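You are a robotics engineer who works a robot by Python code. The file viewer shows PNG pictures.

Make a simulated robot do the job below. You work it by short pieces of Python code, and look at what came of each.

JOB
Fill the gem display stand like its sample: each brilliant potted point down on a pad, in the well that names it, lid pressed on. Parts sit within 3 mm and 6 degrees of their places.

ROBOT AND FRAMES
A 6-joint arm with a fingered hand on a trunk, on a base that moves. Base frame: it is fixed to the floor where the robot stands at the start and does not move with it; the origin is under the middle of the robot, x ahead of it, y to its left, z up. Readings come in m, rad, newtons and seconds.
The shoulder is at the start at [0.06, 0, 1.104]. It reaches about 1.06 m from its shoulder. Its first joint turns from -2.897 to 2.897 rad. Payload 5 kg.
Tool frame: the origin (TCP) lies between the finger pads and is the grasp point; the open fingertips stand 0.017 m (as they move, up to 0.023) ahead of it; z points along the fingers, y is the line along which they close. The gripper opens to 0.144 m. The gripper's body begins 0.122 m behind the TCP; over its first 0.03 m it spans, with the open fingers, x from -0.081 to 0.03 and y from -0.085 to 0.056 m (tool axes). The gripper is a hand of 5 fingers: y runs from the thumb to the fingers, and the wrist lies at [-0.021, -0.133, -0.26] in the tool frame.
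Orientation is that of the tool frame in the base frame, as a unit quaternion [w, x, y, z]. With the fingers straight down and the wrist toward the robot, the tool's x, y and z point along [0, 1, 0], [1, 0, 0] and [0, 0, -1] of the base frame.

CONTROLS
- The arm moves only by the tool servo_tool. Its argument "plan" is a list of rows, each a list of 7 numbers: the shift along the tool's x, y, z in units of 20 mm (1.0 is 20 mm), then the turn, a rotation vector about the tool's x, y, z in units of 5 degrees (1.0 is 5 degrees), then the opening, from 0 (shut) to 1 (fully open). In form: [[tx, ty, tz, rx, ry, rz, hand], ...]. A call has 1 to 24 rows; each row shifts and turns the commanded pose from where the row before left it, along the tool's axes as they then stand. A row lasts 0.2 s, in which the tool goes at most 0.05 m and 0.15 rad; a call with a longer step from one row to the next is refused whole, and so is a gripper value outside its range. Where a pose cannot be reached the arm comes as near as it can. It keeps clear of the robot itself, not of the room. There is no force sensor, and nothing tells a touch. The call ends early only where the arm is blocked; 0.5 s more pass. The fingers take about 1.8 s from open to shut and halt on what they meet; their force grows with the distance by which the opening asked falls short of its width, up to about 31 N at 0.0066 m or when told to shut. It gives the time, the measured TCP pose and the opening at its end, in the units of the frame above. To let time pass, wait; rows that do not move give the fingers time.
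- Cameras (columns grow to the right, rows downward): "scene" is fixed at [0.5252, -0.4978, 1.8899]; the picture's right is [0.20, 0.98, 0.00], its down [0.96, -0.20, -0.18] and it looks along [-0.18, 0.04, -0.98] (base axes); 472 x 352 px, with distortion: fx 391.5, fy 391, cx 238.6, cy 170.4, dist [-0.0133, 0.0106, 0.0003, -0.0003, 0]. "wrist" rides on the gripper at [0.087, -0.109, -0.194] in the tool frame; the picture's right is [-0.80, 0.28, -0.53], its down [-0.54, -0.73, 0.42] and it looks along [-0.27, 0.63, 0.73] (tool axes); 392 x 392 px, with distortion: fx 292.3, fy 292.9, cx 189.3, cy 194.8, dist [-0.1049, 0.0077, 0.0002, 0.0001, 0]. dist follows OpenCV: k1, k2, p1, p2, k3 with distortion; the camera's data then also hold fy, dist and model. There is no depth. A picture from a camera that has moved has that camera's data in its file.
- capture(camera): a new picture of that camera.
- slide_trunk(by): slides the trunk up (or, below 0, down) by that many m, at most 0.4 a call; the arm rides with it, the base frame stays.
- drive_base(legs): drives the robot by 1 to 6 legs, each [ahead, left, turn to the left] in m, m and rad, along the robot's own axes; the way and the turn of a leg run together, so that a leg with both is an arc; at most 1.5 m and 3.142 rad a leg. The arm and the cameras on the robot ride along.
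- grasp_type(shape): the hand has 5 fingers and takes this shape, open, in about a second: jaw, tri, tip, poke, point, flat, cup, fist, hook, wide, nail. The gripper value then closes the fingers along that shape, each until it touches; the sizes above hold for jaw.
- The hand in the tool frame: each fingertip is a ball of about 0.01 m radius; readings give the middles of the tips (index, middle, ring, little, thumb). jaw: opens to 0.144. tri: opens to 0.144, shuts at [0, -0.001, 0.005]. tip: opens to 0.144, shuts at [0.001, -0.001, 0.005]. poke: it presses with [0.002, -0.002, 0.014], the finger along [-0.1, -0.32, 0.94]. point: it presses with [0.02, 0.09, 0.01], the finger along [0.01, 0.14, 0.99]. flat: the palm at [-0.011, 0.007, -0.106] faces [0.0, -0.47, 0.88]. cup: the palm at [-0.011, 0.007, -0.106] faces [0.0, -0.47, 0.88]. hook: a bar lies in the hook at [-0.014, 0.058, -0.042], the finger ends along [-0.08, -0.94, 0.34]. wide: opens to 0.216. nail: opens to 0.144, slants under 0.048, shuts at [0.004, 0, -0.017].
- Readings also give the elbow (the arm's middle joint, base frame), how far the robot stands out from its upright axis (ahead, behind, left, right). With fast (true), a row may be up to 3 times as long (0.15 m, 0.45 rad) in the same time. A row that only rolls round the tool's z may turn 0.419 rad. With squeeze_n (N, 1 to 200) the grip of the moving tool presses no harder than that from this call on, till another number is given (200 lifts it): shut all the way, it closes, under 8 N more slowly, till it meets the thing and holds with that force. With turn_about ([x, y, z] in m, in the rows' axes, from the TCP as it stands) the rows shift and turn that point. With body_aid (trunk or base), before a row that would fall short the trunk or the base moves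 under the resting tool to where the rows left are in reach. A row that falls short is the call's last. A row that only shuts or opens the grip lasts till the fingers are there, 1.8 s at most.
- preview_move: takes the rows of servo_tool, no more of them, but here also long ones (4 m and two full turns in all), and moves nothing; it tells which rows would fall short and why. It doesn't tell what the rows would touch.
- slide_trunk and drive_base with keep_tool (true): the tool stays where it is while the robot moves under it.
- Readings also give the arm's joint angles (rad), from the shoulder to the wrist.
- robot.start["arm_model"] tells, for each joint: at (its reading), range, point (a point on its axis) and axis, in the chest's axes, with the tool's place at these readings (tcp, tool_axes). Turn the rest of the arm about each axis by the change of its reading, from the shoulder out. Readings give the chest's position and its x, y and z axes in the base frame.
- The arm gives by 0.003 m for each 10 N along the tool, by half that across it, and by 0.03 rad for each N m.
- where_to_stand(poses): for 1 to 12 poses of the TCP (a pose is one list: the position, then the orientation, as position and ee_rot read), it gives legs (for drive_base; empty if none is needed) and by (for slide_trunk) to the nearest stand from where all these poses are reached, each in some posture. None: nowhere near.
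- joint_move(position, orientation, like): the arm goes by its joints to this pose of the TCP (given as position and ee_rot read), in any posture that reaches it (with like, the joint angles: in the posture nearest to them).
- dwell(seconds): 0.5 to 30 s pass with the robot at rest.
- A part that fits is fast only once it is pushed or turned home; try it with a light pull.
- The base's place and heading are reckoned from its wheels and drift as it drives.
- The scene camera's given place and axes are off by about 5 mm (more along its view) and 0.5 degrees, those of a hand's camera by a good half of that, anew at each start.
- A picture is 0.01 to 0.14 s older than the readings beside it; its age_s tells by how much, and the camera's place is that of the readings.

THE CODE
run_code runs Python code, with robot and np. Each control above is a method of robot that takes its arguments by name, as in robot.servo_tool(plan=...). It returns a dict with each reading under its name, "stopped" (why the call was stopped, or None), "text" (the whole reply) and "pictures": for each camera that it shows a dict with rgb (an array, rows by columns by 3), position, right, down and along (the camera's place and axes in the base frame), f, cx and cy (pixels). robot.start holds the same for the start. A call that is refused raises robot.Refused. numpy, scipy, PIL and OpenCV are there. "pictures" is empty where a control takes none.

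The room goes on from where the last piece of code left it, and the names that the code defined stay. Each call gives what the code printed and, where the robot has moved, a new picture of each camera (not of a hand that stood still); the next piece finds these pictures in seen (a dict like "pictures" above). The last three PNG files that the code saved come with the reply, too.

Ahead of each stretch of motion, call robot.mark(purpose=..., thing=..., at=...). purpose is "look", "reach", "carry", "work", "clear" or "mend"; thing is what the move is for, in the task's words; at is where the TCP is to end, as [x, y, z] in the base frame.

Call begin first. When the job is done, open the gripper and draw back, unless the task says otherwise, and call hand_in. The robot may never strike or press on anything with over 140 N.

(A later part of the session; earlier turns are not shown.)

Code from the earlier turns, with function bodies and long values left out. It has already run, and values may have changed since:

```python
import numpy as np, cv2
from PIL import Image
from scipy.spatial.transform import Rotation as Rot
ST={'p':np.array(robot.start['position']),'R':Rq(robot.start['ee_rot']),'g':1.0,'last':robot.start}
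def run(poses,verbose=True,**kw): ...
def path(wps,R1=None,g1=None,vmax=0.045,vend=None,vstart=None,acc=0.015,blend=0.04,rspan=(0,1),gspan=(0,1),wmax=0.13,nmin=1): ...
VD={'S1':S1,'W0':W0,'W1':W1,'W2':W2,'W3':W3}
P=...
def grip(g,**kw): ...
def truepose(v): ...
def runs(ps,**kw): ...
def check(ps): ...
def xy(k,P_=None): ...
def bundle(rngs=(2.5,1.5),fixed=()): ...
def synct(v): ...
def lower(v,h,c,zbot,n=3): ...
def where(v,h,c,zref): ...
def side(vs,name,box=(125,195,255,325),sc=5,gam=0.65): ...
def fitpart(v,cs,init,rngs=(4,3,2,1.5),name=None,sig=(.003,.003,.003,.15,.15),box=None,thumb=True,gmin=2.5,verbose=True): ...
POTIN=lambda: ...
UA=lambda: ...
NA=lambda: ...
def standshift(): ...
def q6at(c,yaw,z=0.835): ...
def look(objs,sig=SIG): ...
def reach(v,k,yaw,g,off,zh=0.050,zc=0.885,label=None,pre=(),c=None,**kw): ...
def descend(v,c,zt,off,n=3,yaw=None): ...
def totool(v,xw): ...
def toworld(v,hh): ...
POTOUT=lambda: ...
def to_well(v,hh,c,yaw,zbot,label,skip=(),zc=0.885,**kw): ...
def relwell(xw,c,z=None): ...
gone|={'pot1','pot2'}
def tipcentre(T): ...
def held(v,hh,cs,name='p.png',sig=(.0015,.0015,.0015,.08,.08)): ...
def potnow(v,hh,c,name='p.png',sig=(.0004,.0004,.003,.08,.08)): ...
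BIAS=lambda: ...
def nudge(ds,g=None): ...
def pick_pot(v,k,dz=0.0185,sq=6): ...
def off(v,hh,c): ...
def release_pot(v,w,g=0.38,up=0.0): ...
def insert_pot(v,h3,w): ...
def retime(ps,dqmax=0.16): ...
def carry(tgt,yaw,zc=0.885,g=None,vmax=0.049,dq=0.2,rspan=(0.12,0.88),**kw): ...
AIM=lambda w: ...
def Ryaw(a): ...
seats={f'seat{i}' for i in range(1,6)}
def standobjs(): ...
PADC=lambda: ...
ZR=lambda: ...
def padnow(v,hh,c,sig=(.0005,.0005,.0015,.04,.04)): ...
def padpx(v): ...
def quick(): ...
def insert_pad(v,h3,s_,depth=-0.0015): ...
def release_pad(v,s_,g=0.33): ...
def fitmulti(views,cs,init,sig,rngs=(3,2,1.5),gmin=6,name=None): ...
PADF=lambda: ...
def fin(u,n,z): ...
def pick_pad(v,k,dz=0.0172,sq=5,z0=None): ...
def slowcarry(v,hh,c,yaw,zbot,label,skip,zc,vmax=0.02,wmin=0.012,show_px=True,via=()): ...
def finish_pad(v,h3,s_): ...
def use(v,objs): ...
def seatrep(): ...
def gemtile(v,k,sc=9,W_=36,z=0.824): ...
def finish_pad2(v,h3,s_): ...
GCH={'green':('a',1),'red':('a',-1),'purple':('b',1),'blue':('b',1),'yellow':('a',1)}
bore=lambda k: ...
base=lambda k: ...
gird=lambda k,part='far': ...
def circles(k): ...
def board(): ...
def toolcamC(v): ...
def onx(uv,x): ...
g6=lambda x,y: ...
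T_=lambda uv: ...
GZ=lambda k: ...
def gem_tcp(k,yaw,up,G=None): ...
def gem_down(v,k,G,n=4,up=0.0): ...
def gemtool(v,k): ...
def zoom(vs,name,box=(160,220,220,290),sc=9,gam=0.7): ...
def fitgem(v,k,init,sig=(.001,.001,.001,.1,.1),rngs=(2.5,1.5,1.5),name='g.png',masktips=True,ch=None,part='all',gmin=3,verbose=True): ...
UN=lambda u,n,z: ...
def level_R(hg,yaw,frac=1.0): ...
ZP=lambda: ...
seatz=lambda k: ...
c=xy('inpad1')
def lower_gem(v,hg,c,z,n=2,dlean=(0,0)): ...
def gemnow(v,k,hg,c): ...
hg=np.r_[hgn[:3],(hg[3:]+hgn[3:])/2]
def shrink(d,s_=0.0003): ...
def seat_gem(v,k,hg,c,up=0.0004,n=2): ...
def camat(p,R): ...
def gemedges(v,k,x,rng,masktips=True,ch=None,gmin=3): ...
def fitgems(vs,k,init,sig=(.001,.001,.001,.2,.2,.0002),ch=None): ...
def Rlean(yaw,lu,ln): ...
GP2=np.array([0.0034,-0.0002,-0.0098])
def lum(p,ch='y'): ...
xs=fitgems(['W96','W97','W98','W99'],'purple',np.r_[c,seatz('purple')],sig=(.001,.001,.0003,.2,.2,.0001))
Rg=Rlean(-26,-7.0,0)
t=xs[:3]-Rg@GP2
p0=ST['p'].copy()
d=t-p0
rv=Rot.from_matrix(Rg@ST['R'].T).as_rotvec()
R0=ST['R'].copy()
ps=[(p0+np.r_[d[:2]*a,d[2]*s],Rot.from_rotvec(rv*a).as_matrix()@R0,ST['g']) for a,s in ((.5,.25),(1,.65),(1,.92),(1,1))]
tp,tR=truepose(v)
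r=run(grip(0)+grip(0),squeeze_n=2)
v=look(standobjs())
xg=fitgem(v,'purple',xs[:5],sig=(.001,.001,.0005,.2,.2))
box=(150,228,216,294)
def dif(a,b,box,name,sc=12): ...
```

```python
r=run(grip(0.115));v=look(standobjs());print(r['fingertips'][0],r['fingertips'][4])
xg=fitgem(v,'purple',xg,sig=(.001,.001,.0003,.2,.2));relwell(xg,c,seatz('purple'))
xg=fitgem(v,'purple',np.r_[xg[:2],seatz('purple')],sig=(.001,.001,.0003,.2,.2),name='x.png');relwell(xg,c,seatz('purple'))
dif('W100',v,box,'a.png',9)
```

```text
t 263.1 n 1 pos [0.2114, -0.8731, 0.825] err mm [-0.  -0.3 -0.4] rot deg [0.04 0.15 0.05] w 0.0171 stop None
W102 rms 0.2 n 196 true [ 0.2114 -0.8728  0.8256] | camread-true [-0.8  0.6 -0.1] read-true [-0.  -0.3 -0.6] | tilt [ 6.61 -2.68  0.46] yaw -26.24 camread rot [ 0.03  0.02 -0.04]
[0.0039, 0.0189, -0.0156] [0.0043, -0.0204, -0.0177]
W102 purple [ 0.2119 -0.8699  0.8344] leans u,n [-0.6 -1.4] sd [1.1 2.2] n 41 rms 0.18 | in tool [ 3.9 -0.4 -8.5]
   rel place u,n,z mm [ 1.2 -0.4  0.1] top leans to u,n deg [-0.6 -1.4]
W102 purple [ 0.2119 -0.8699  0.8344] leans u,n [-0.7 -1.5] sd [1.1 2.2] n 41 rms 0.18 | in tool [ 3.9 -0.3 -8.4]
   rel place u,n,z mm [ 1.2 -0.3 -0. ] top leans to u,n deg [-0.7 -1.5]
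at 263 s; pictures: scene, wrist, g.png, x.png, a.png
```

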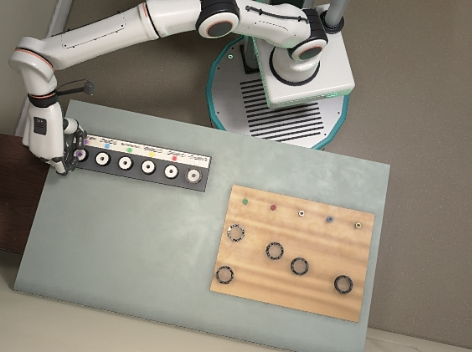

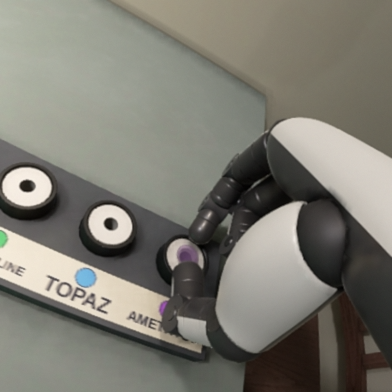

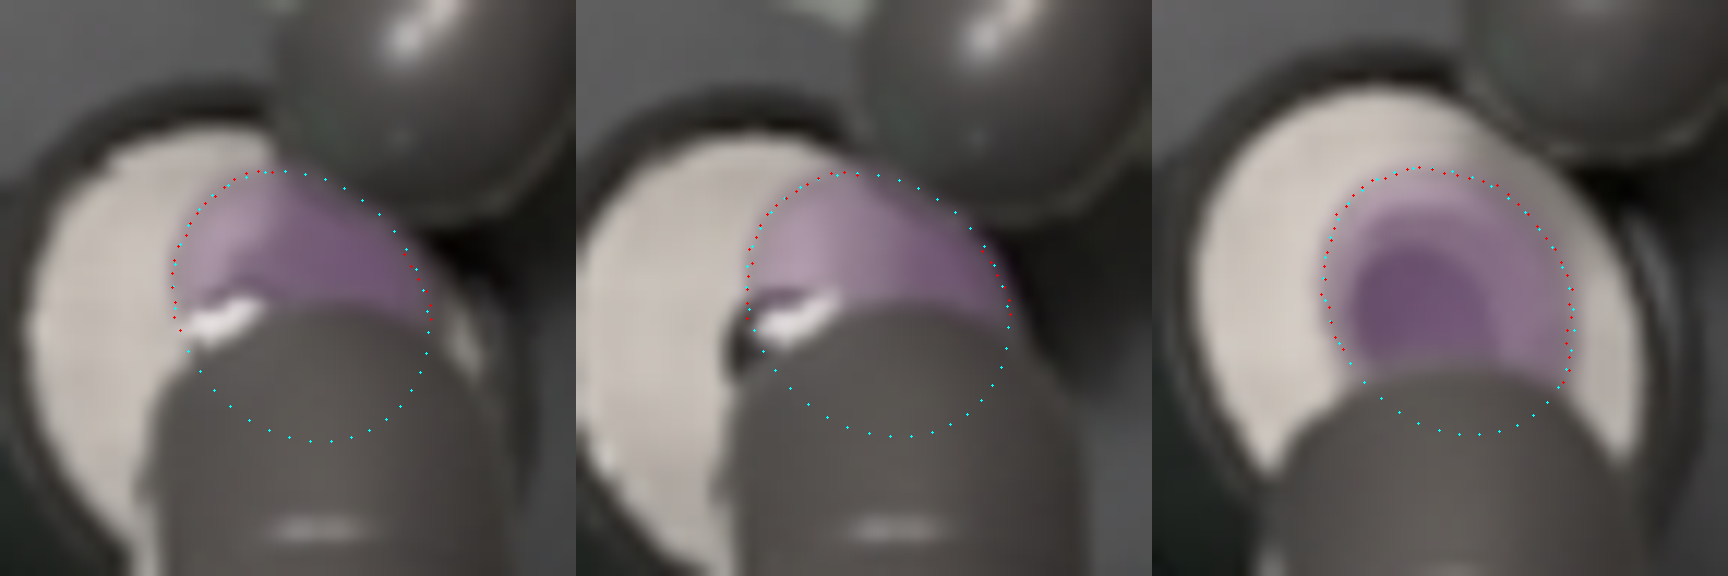

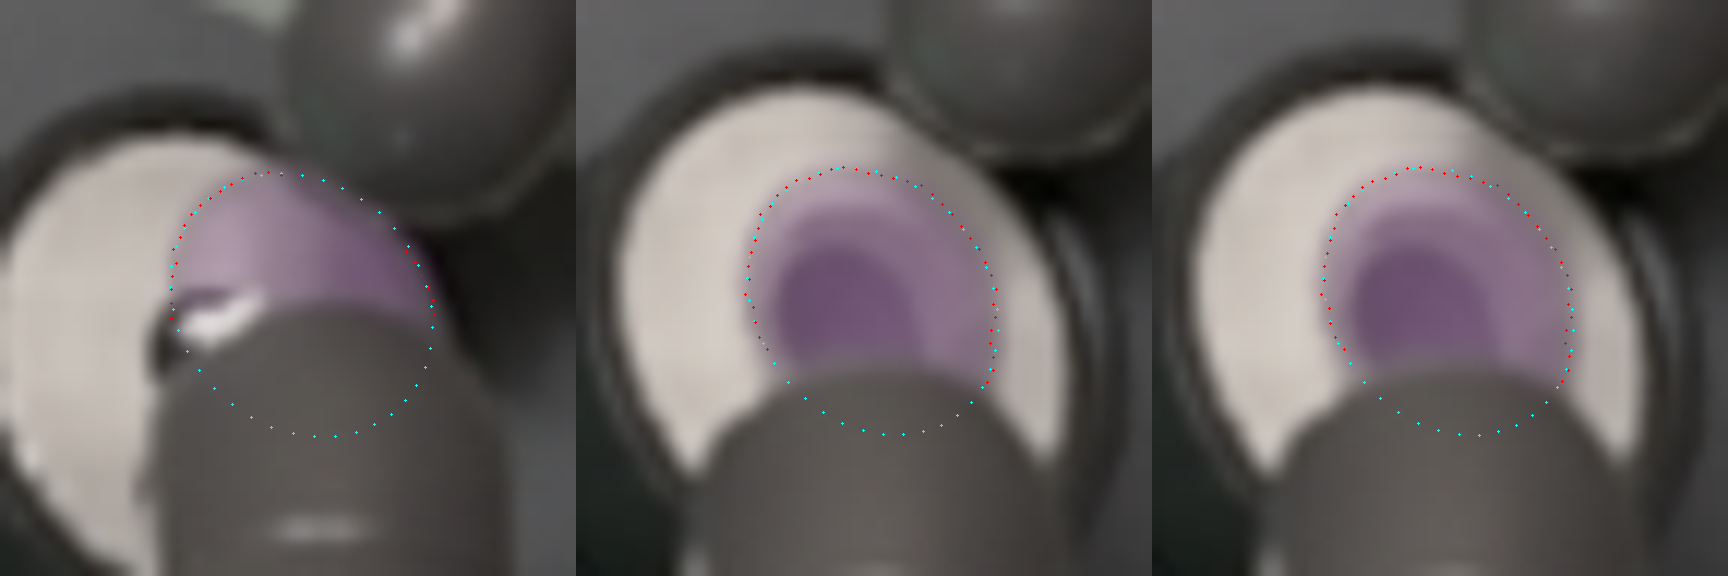

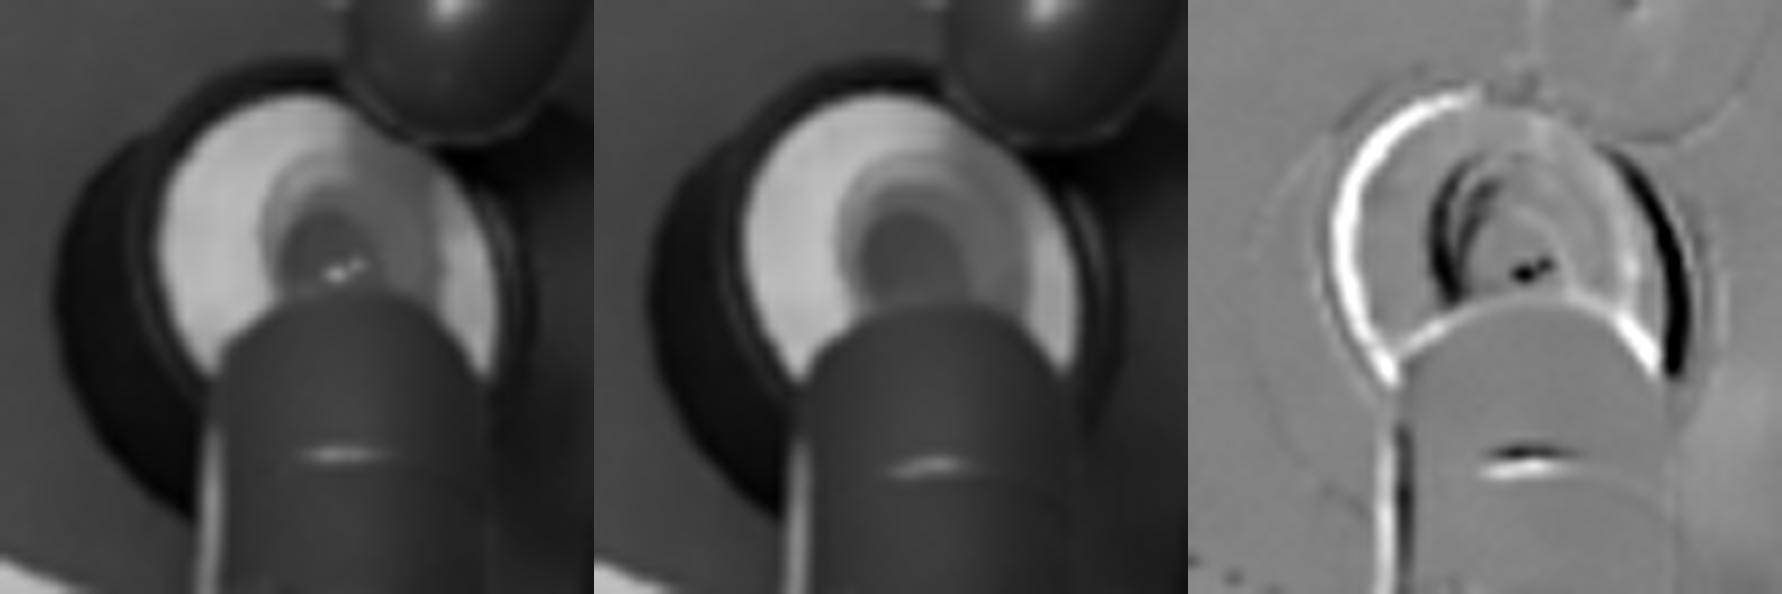

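```python
synct(v)
robot.mark(purpose='clear',thing='amethyst brilliant',at=[ST['p'][0],ST['p'][1],0.882])
ps=path([np.r_[ST['p'][:2],0.882]],Ryaw(-26),vmax=0.02,acc=0.008,rspan=(0.3,1))
print(len(ps));r=run(ps)
v=look(standobjs())
xg=fitgem(v,'purple',np.r_[xg[:2],seatz('purple')],sig=(.001,.001,.0003,.2,.2),masktips=False);relwell(xg,c,seatz('purple'))
xs=fitgems(['W102',v],'purple',xg[:3],sig=(.001,.001,.0003,.2,.2,.0003))
seatrep()
```

```text
5
t 264.9 n 5 pos [0.2096, -0.8727, 0.8812] err mm [-1.8  0.1 -0.8] rot deg [-0.09  0.28 -0.25] w 0.0174 stop None
W103 rms 0.2 n 184 true [ 0.2104 -0.8735  0.8809] | camread-true [-0.3  1.  -1. ] read-true [-0.8  0.8  0.3] | tilt [-0.03  0.06 -0.  ] yaw -26.29 camread rot [0.02 0.03 0.05]
W103 purple [ 0.2121 -0.87    0.8344] leans u,n [-1.8  0.2] sd [1.1 1.4] n 60 rms 0.15 | in tool [ 3.9 -3.2 46.4]
   rel place u,n,z mm [ 1.1 -0.1  0. ] top leans to u,n deg [-1.8  0.2]
['W102', 'W103'] purple [ 0.2121 -0.87    0.8343] R 9.02 leans u,n [-0.5 -0.2] sd [1.1 1.2] [0.12 0.17 0.29] n [41, 60]
seat1 0.3 0.9 | seat2 -0.1 0.9 | seat3 0.1 0.3 | seat4 0.7 0.1 | seat5 0.5 -0.2 | inpad1 -0.8 1.3 | inpad2 -0.3 1.3 | inpad3 0.1 0.9 | inpad4 0.6 -0.6 | inpad5 0.8 0.4 |
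at 265 s; pictures: scene, wrist, g.png
```

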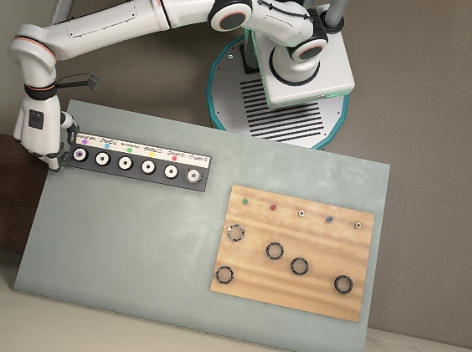

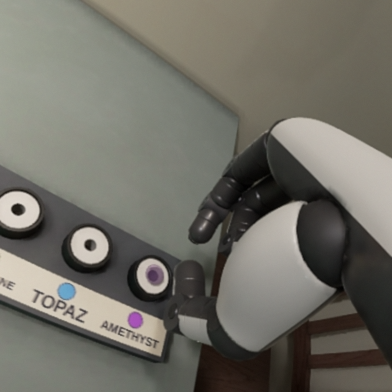

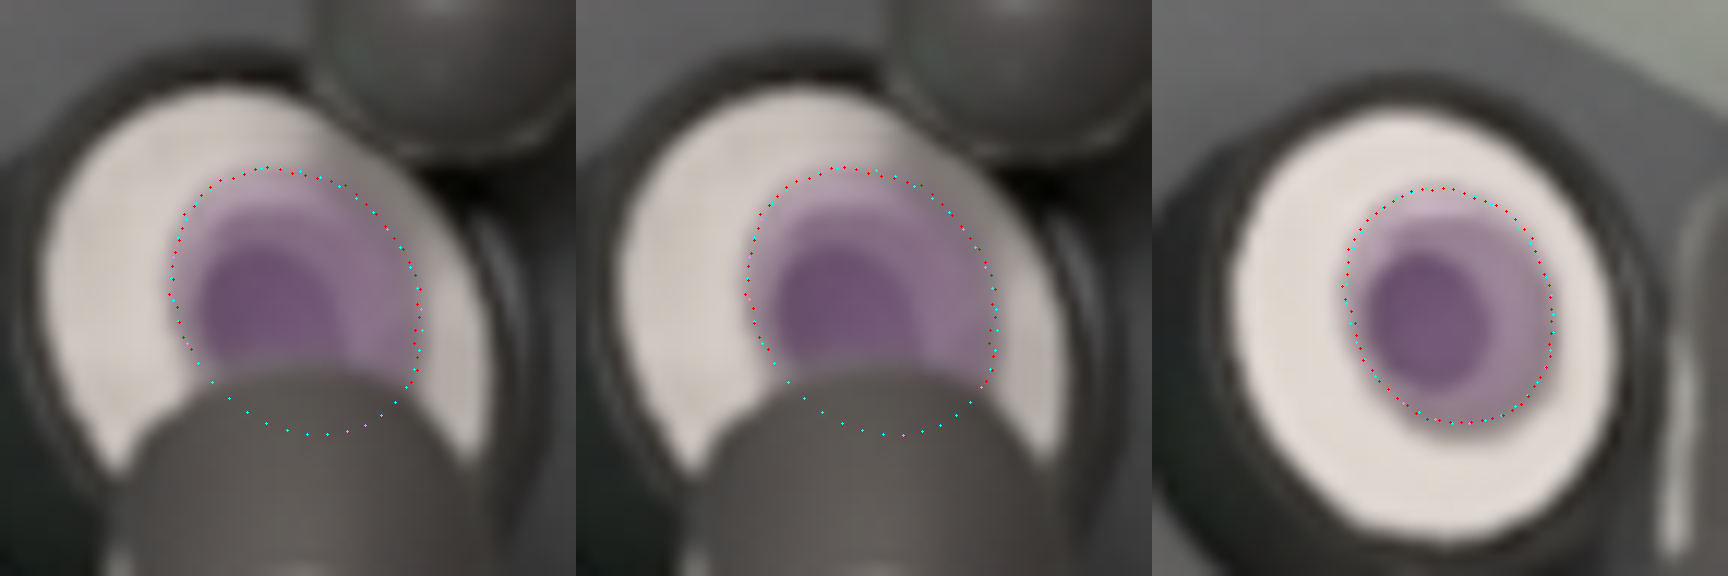

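```python
GEMDONE={'purple':xs}
def goto(t,R,zc=0.882,g=None,vmax=0.049,dq=0.2,rspan=(0.12,0.88),**kw):
    p=ST['p'];w=[[p[0],p[1],zc]] if p[2]<zc-0.012 else []
    return retime(path(w+[[t[0],t[1],zc],t],R,g,rspan=rspan,blend=0.05,vmax=vmax,**kw),dq)
k='blue';GP=np.array([0.0037,-0.0003,-0.0095])
synct(v);Rg=Rlean(-22,-7,0);t=np.r_[xy(k),GZ(k)+0.017]-Rg@GP
ps=goto(t,Rg);print(len(ps))
if check(ps):
    robot.mark(purpose='reach',thing='topaz brilliant',at=list(t-[0,0,0.017]))
    r=runs(ps);v=look(board());gemtool(v,k)
    for ch in (('b',1),('B',-1),('r',1)): x_=fitgem(v,k,np.r_[xy(k),GZ(k)],sig=(.001,.001,.0003,.1,.1),ch=ch)
```

```text
19
19 every row is in reach | min q6 0.57 max dq [0.12 0.11 0.   0.16 0.12 0.08 0.2 ]
t 269.7 n 19 pos [0.5202, -0.2377, 0.8316] err mm [ 0.6 -0.5 -2.8] rot deg [-0.32  0.22  0.09] w 0.0175 stop None
W104 rms 0.19 n 105 true [ 0.521  -0.2367  0.831 ] | camread-true [ 1.   1.3 -0.5] read-true [-0.8 -1.   0.6] | tilt [ 6.22 -2.59  0.47] yaw -22.41 camread rot [ 0.1  -0.05 -0.07]
girdle in tool [ 1.1 -2.3  3.7]
W104 blue [ 0.5196 -0.2345  0.8273] leans u,n [ 1.5 -1.9] sd [2.3 3.3] n 29 rms 0.11 | in tool [ 1.1 -2.4  3.7]
W104 blue [ 0.5195 -0.2344  0.8273] leans u,n [ 0.3 -3.1] sd [2.3 3.5] n 29 rms 0.14 | in tool [ 1.1 -2.5  3.7]
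W104 blue [ 0.5194 -0.2344  0.8273] leans u,n [-0.6 -3.8] sd [2.3 3.6] n 29 rms 0.13 | in tool [ 1.1 -2.5  3.7]
at 270 s; pictures: scene, wrist, g.png
```

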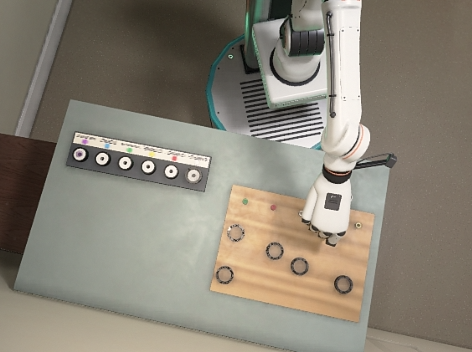

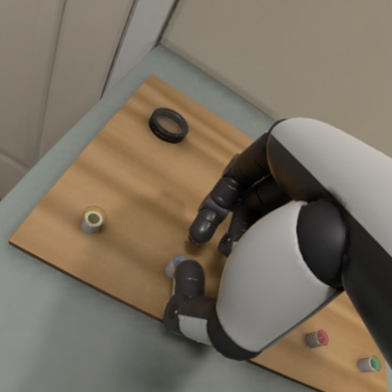

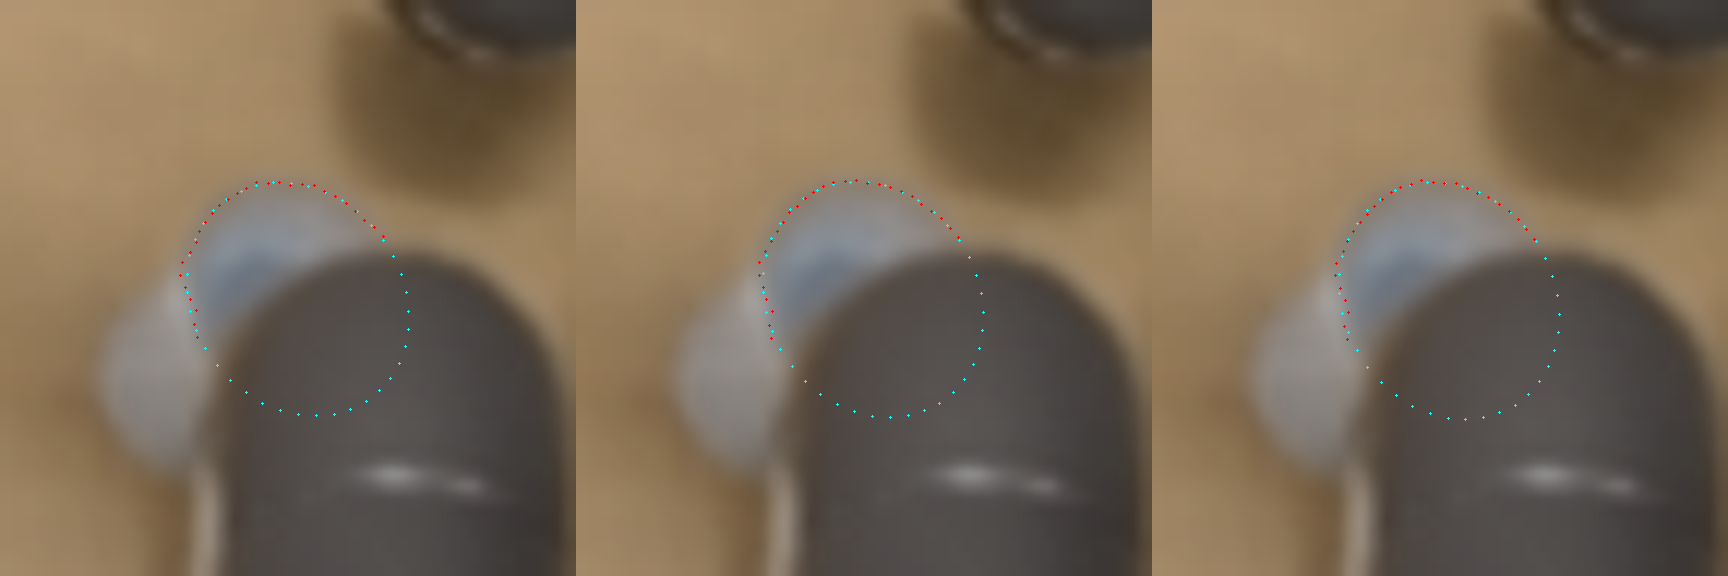

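```python
GP=np.array([0.0037,-0.0005,-0.0092])
r=run(gem_down(v,k,GP,up=0.0004));v=look(board());gemtool(v,k);print(r['fingertips'][0],r['fingertips'][4])
GCH['blue']=('B',-1)
xg=fitgem(v,k,np.r_[xy(k),GZ(k)],sig=(.001,.001,.0003,.1,.1))
xs=fitgems(['W104',v],k,xg[:3],sig=(.001,.001,.0005,.2,.2,.0005))
```

```text
t 270.8 n 4 pos [0.5191, -0.2368, 0.8176] err mm [-0.7  0.5 -0.6] rot deg [-0.06  0.16  0.03] w 0.0175 stop None
W105 rms 0.19 n 104 true [ 0.5189 -0.2369  0.818 ] | camread-true [0.2 0.1 0.6] read-true [ 0.2  0.1 -0.4] | tilt [ 6.1  -2.62  0.47] yaw -22.38 camread rot [-0.02  0.   -0.03]
girdle in tool [ 3.6  0.5 -9. ]
[0.0037, 0.0184, -0.0161] [0.003, -0.0196, -0.0181]
W105 blue [ 0.5198 -0.2347  0.8273] leans u,n [2.5 0.6] sd [1.2 2. ] n 43 rms 0.15 | in tool [ 3.4  0.7 -9. ]
['W104', 'W105'] blue [ 0.5196 -0.2346  0.8274] R 8.24 leans u,n [1.7 0.4] sd [1.9 1.9] [0.27 0.27 0.47] n [29, 43]
at 271 s; pictures: scene, wrist, g.png
```

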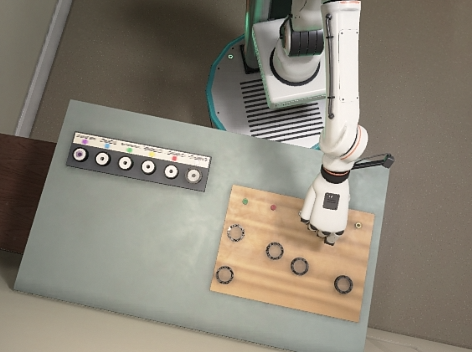

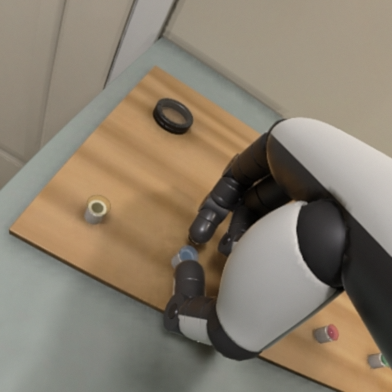

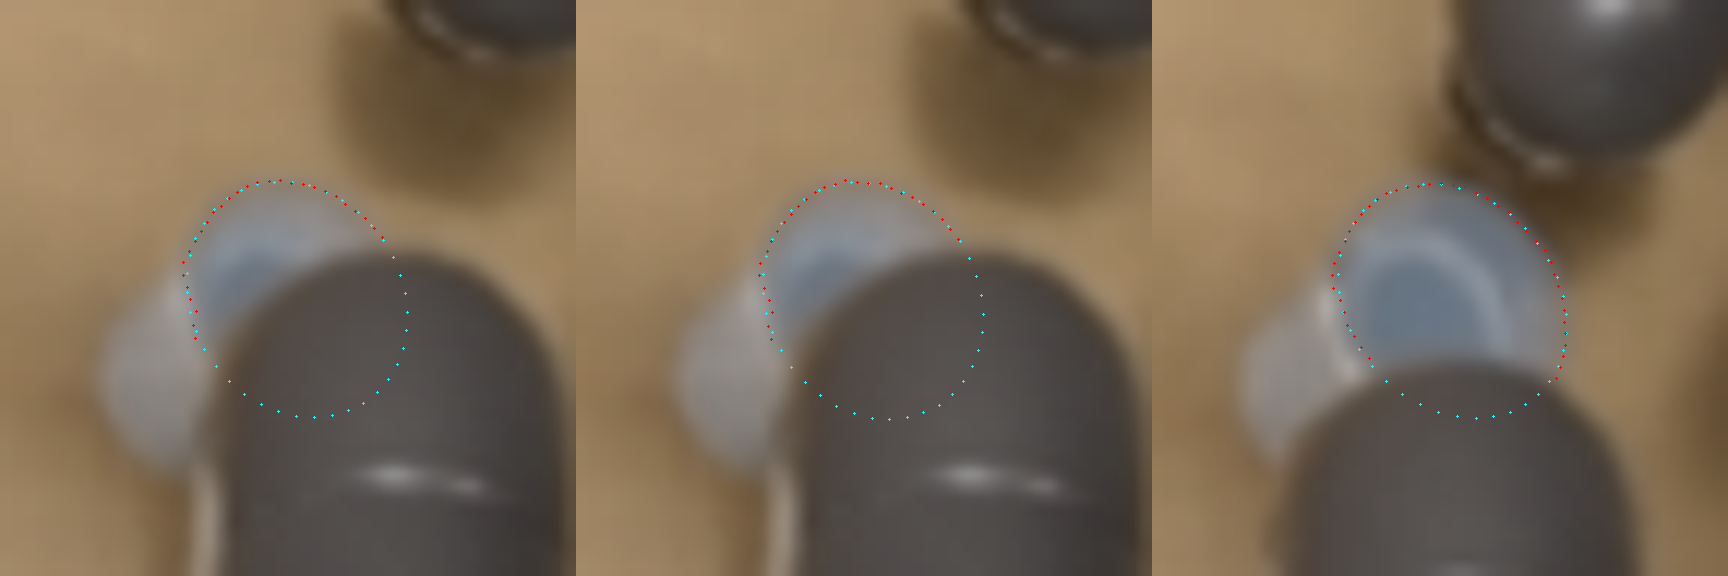

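```python
synct(v)
r=run(nudge([(0,0.7,-0.2),(0,0,0)])+[(ST['p']+NA()*0.0007+[0,0,-0.0002],ST['R'].copy(),0.0)]*2,squeeze_n=3)
v=look(board());gemtool(v,k);print(r['fingertips'][0],r['fingertips'][4])
xg=fitgem(v,k,np.r_[xy(k),GZ(k)],sig=(.001,.001,.0005,.2,.2));relwell(xg,xy(k),GZ(k))
```

```text
t 272.5 n 4 pos [0.5194, -0.2371, 0.8188] err mm [-0.1  0.1  1. ] rot deg [0.07 0.19 0.02] w 0.0055 stop None
W106 rms 0.18 n 105 true [ 0.5196 -0.2372  0.818 ] | camread-true [ 0.1  0.5 -0.5] read-true [-0.2  0.1  0.8] | tilt [ 6.19 -2.65  0.48] yaw -22.35 camread rot [ 0.03  0.01 -0.  ]
girdle in tool [ 3.6 -0.3 -8.9]
[0.0046, 0.013, -0.015] [0.0037, -0.0147, -0.0174]
W106 blue [ 0.5199 -0.2344  0.8273] leans u,n [10.1 -6. ] sd [3.  7.3] n 18 rms 0.15 | in tool [ 3.8 -0.  -9. ]
   rel place u,n,z mm [0.2 0.2 0.1] top leans to u,n deg [10.1 -6. ]
at 273 s; pictures: scene, wrist, g.png
```

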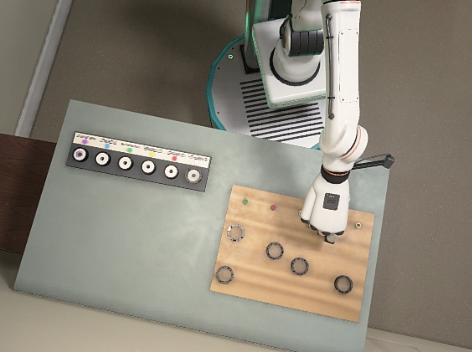

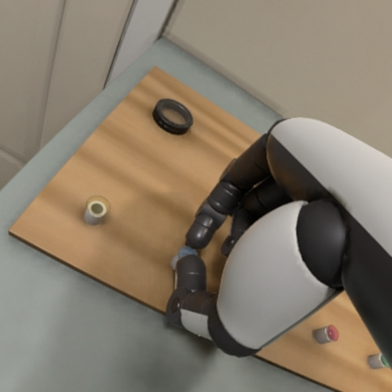

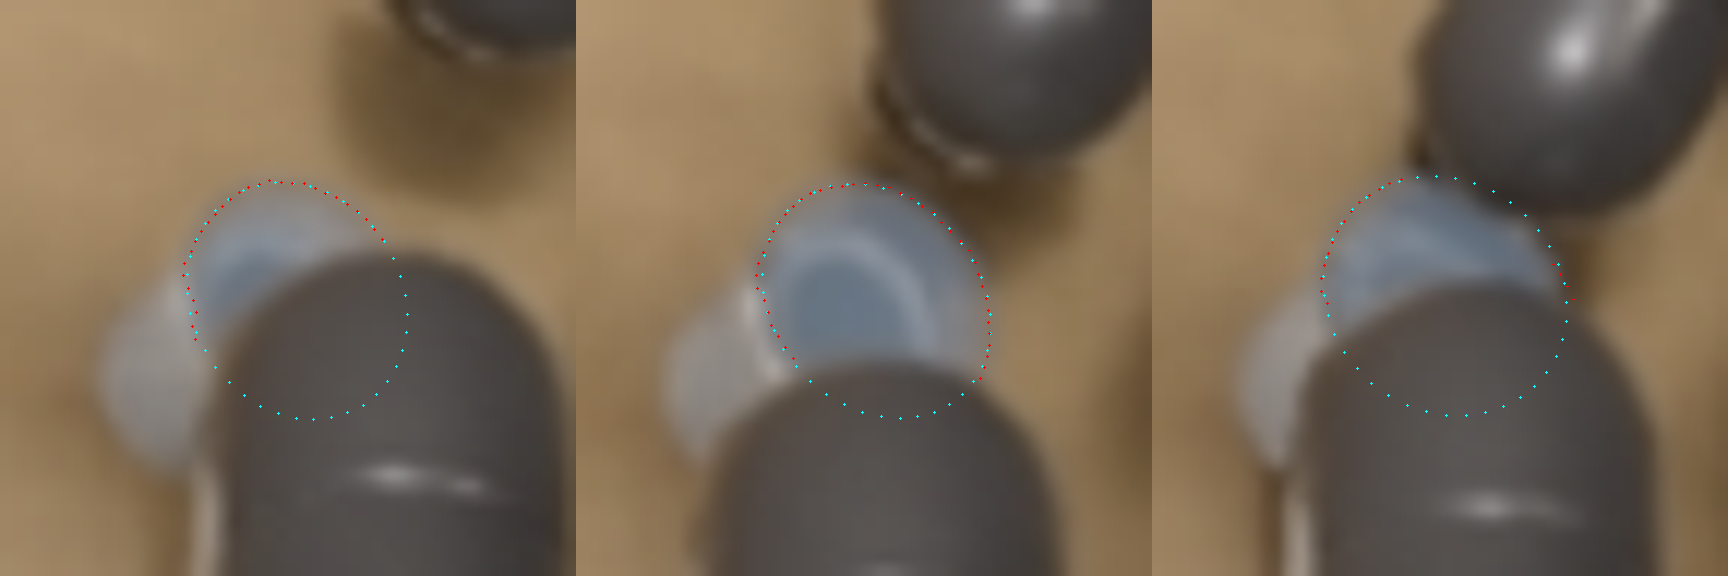

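```python
synct(v);gone.add('blue')
robot.mark(purpose='carry',thing='topaz brilliant',at=list(np.r_[xy('inpad2'),seatz(k)-0.009]))
x0=xg.copy();tp0,_=truepose(v)
r=run(nudge([(0,0,1.5),(0,0,3.5),(0,0,6),(0,0,4)]));v=look(board());print(r['fingertips'][0],r['fingertips'][4])
tp,_=truepose(v)
for ch in (('B',-1),('b',1),('r',1)): xg=fitgem(v,k,np.r_[x0[:3]+tp-tp0],sig=(.001,.001,.0005,.2,.2),ch=ch)
side(['W105','W106',v],'b.png',box=(160,228,216,284),sc=10)
```

```text
t 273.6 n 4 pos [0.5182, -0.2368, 0.8322] err mm [-1.4  0.4 -0.8] rot deg [-0.12  0.16 -0.03] w 0.0054 stop None
W107 rms 0.11 n 108 true [ 0.5188 -0.2369  0.8329] | camread-true [ 0.2 -0.6 -0.7] read-true [-0.6  0.1 -0.7] | tilt [ 6.18 -2.65  0.48] yaw -22.39 camread rot [ 0.03 -0.02 -0.04]
[0.0046, 0.013, -0.015] [0.0037, -0.0147, -0.0174]
W107 blue [ 0.5193 -0.234   0.8422] leans u,n [ 7.5 -0.6] sd [2.1 5.5] n 18 rms 0.1 | in tool [ 4.  -0.1 -8.9]
W107 blue [ 0.5193 -0.234   0.8422] leans u,n [ 9.5 -1.6] sd [2.3 6.4] n 18 rms 0.08 | in tool [ 3.9  0.  -9. ]
W107 blue [ 0.5192 -0.234   0.8422] leans u,n [6.7 0.2] sd [1.9 5.6] n 19 rms 0.14 | in tool [ 3.9 -0.2 -8.9]
at 274 s; pictures: scene, wrist, g.png, b.png
```

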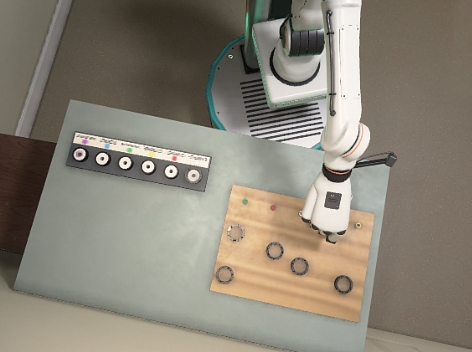

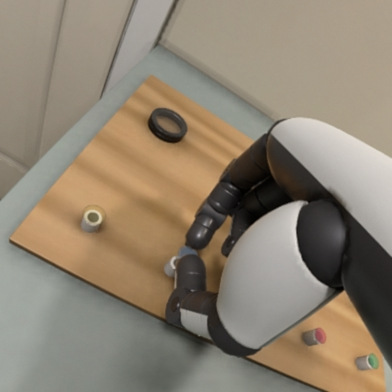

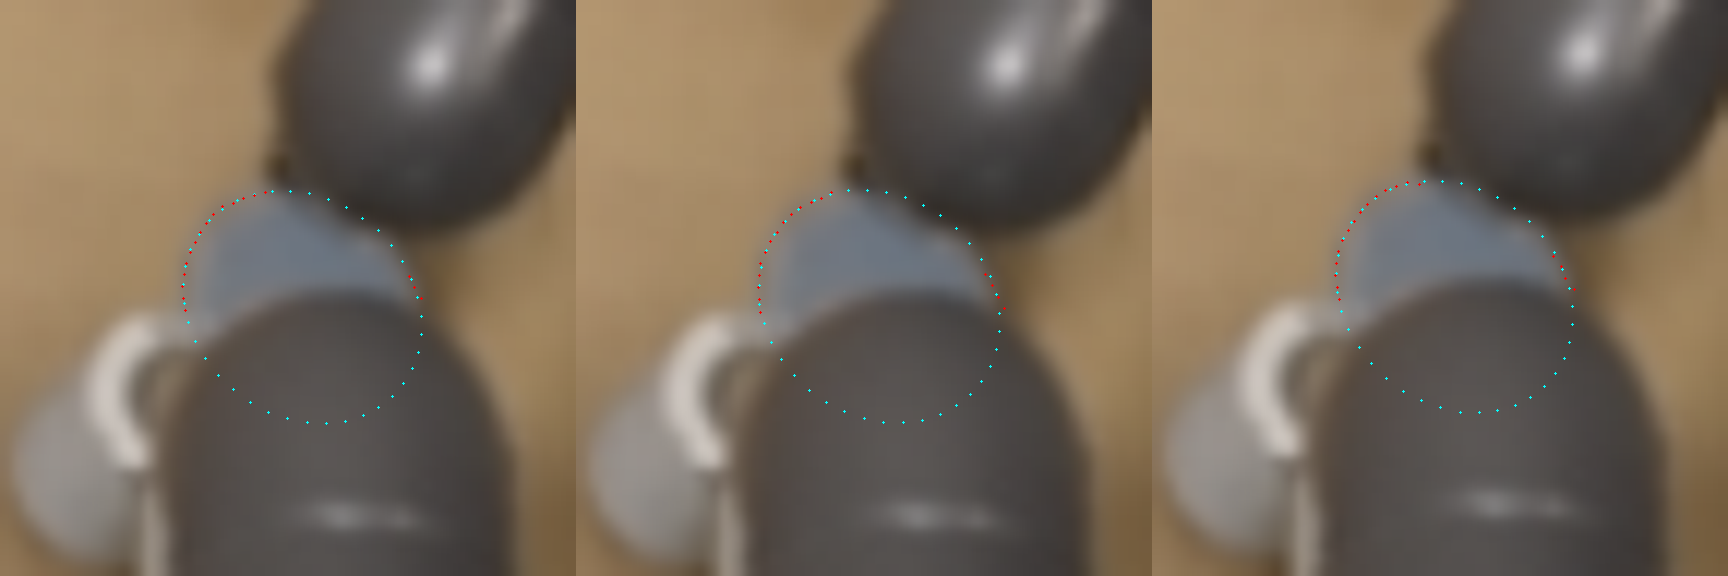

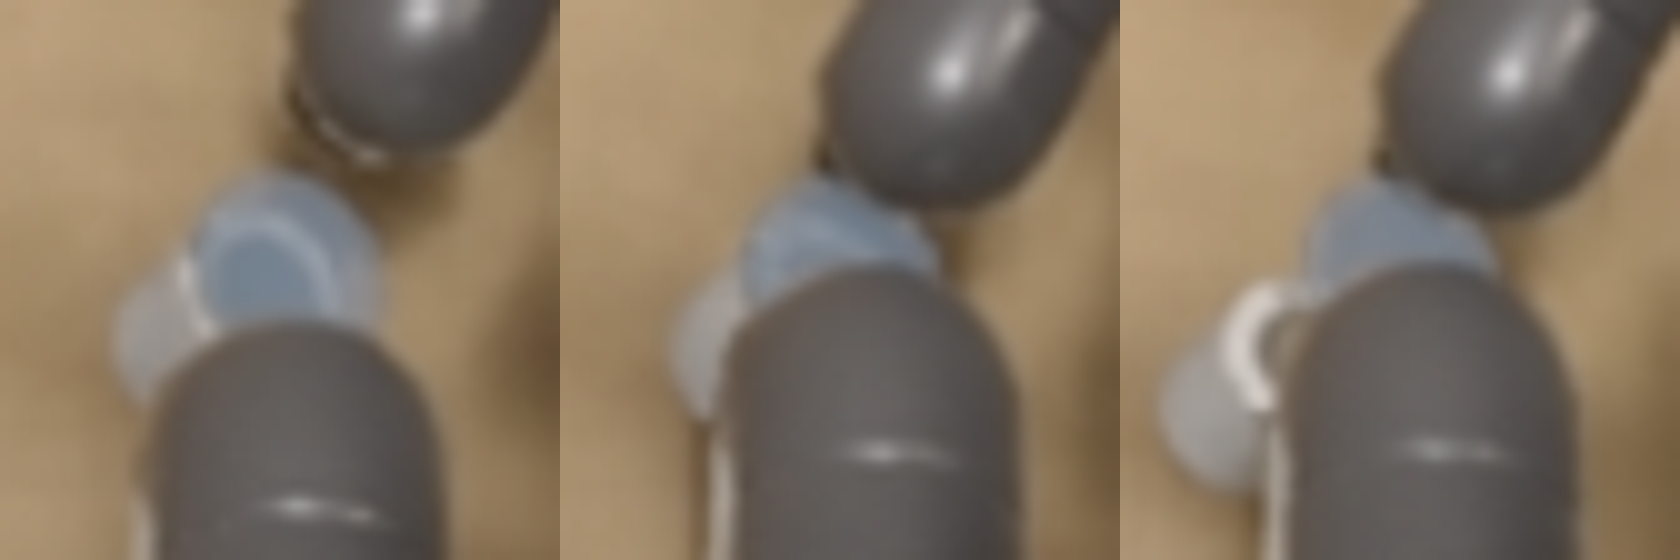

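```python
def carry_gem(v,k,hg,pad,R,zc=0.852,vmax=0.0165,up=0.008):
    synct(v);c=xy(pad);g0=ST['p']+ST['R']@hg[:3];T=np.r_[c,seatz(k)+up]-R@hg[:3];dz=T[2]-(seatz(k)+up);o=-(R@hg[:3])
    u0,u1=g0@UA(),np.r_[c,0]@UA();w1=UN(u0-0.045,0.588,zc)+o;w2=UN(u1+0.09,0.575,zc)+o
    ps=path([np.r_[ST['p'][:2]-0.008*UA()[:2],w1[2]-0.003],w1,w2,np.r_[T[:2]+0.008*UA()[:2],w2[2]],T],R,vmax=vmax,acc=0.004,blend=0.04,vstart=0.004,vend=0.003,rspan=(0.1,0.9))
    n=len(ps);print(n,'rows');assert check(ps[:24])
    if n>24:
        m=int(np.ceil(n/23));L=int(np.ceil(n/m))
        for i in range(0,n,L):
            r=run(ps[i:i+L])
            if r['gripper_width']<0.001: print('LOST?');break
    else: r=run(ps)
    return look([o for o in standobjs()])
xg=fitgem(v,k,np.r_[x0[:3]+tp-tp0],sig=(.001,.001,.0005,.2,.2),verbose=False)
xg[3:]=0;a_=np.radians(4)*UA();xg[3],xg[4]=-a_[1],a_[0]
hg=totool(v,xg);print(hg)
c=xy('inpad2');Rp=Rlean(-24,-9.5,0)
v=carry_gem(v,k,hg,'inpad2',Rp)
xg=gemnow(v,k,hg,c)
```

```text
[ 3.96607504e-03 -6.29294144e-05 -8.93215066e-03  1.86058075e-01
  7.08485597e-02 -9.79981058e-01]
44 rows
24 every row is in reach | min q6 0.58 max dq [0.04 0.02 0.   0.03 0.06 0.03 0.08]
t 279.0 n 22 pos [0.404, -0.5503, 0.8428] err mm [-0.4 -1.   0.2] rot deg [ 0.13  0.32 -0.15] w 0.006 stop None
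t 283.9 n 22 pos [0.2345, -0.8154, 0.8328] err mm [-1.1 -1.6  0.6] rot deg [0.06 0.28 0.01] w 0.0061 stop None
W108 rms 0.19 n 213 true [ 0.2355 -0.8146  0.8325] | camread-true [-0.1  0.8 -0.4] read-true [-1.  -0.8  0.3] | tilt [ 8.86 -3.48  0.62] yaw -24.54 camread rot [ 0.06 -0.03 -0.07]
W108 blue [ 0.2356 -0.8117  0.8419] leans u,n [ 2.2 -0.6] sd [1.5 1.8] n 22 rms 0.17 | in tool [ 4.1 -0.5 -8.9]
   rel place u,n,z mm [-0.7  0.2  8.3] top leans to u,n deg [1.2 0.6]
   rel place u,n,z mm [-0.5 -0.2  8.3] top leans to u,n deg [ 2.2 -0.6]
at 284 s; pictures: scene, wrist, g.png
```

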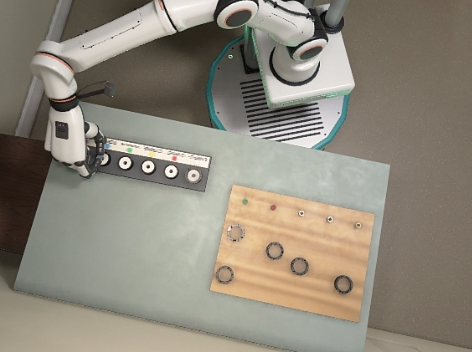

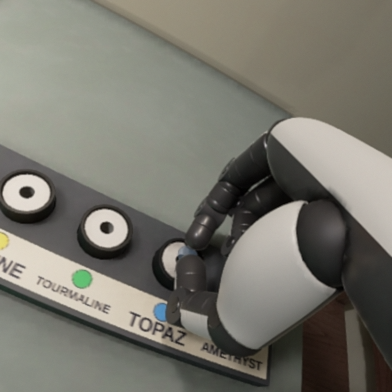

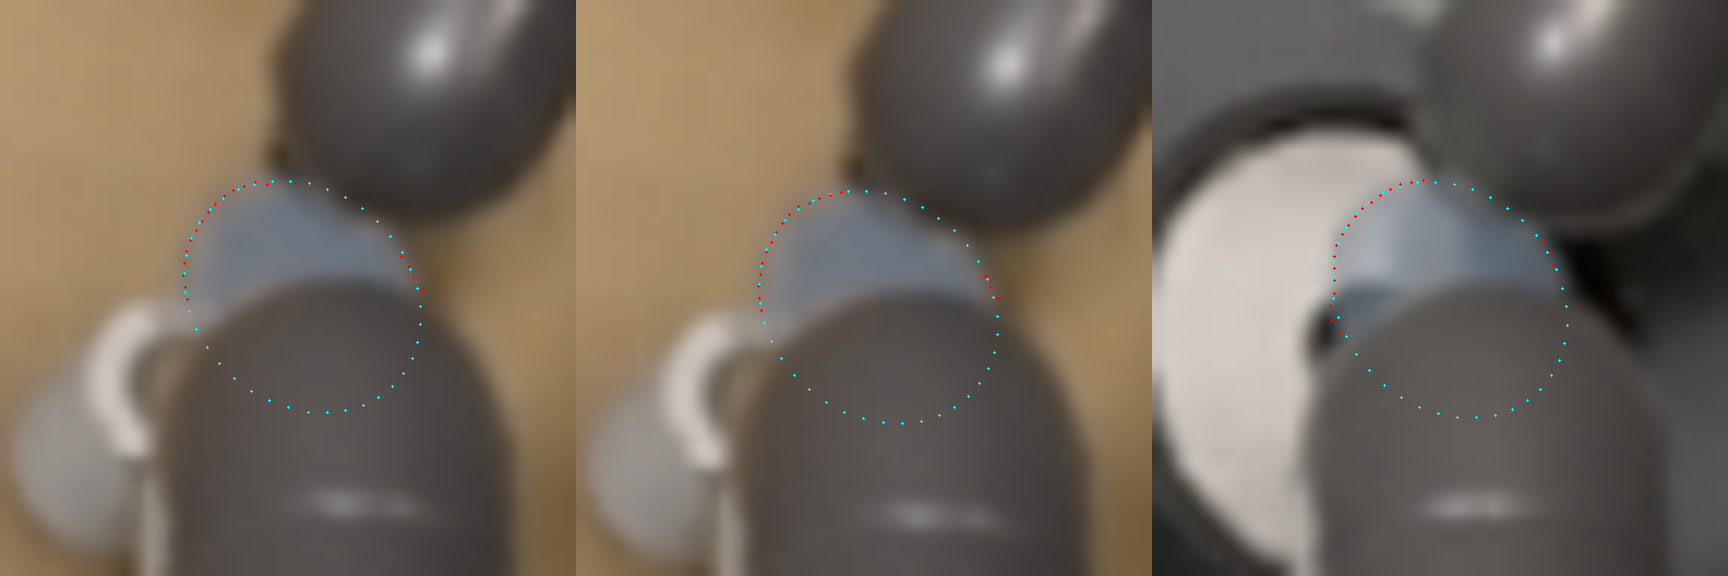

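```python
P['blueR']=0.0080
x_=fitgem(v,k,toworld(v,hg)[:3],sig=(.001,.001,.0002,.2,.2),name='x.png');relwell(x_,c,seatz(k))
hg[:3]=0.5*(hg[:3]+totool(v,xg)[:3])
ct=c-0.0002*UA()[:2]
cur=toworld(v,hg)[:2]
seats.discard('inpad2')
r=run(lower_gem(v,hg,cur+shrink(ct-cur),seatz(k)+0.002,3));v=look(standobjs())
xg=gemnow(v,k,hg,c)
x_=fitgem(v,k,toworld(v,hg)[:3],sig=(.001,.001,.0002,.2,.2),name='x.png');relwell(x_,c,seatz(k))
```

```text
W108 blue [ 0.2356 -0.8115  0.8419] leans u,n [ 1.9 -6.6] sd [2.  5.1] n 23 rms 0.14 | in tool [ 4.3 -0.7 -8.9]
   rel place u,n,z mm [-0.3 -0.4  8.4] top leans to u,n deg [ 1.9 -6.6]
t 284.7 n 3 pos [0.2366, -0.8141, 0.8256] err mm [ 1.   0.3 -0.4] rot deg [-0.01  0.16 -0.09] w 0.0061 stop None
W109 rms 0.11 n 203 true [ 0.2361 -0.8141  0.8262] | camread-true [-0.8  0.3 -0.9] read-true [ 0.5 -0.  -0.6] | tilt [ 8.87 -3.43  0.62] yaw -24.53 camread rot [ 0.04  0.   -0.06]
W109 blue [ 0.2364 -0.8113  0.8356] leans u,n [3.  0.3] sd [1.5 1.6] n 23 rms 0.15 | in tool [ 4.2 -0.3 -8.9]
   rel place u,n,z mm [0.1 0.4 2.1] top leans to u,n deg [1.2 0.7]
   rel place u,n,z mm [0.2 0.4 2.1] top leans to u,n deg [3.  0.3]
W109 blue [ 0.2365 -0.8113  0.8356] leans u,n [5.3 2.2] sd [1.8 4.4] n 23 rms 0.14 | in tool [ 4.2 -0.2 -8.9]
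   rel place u,n,z mm [0.3 0.5 2.1] top leans to u,n deg [5.3 2.2]
at 285 s; pictures: scene, wrist, g.png, x.png
```

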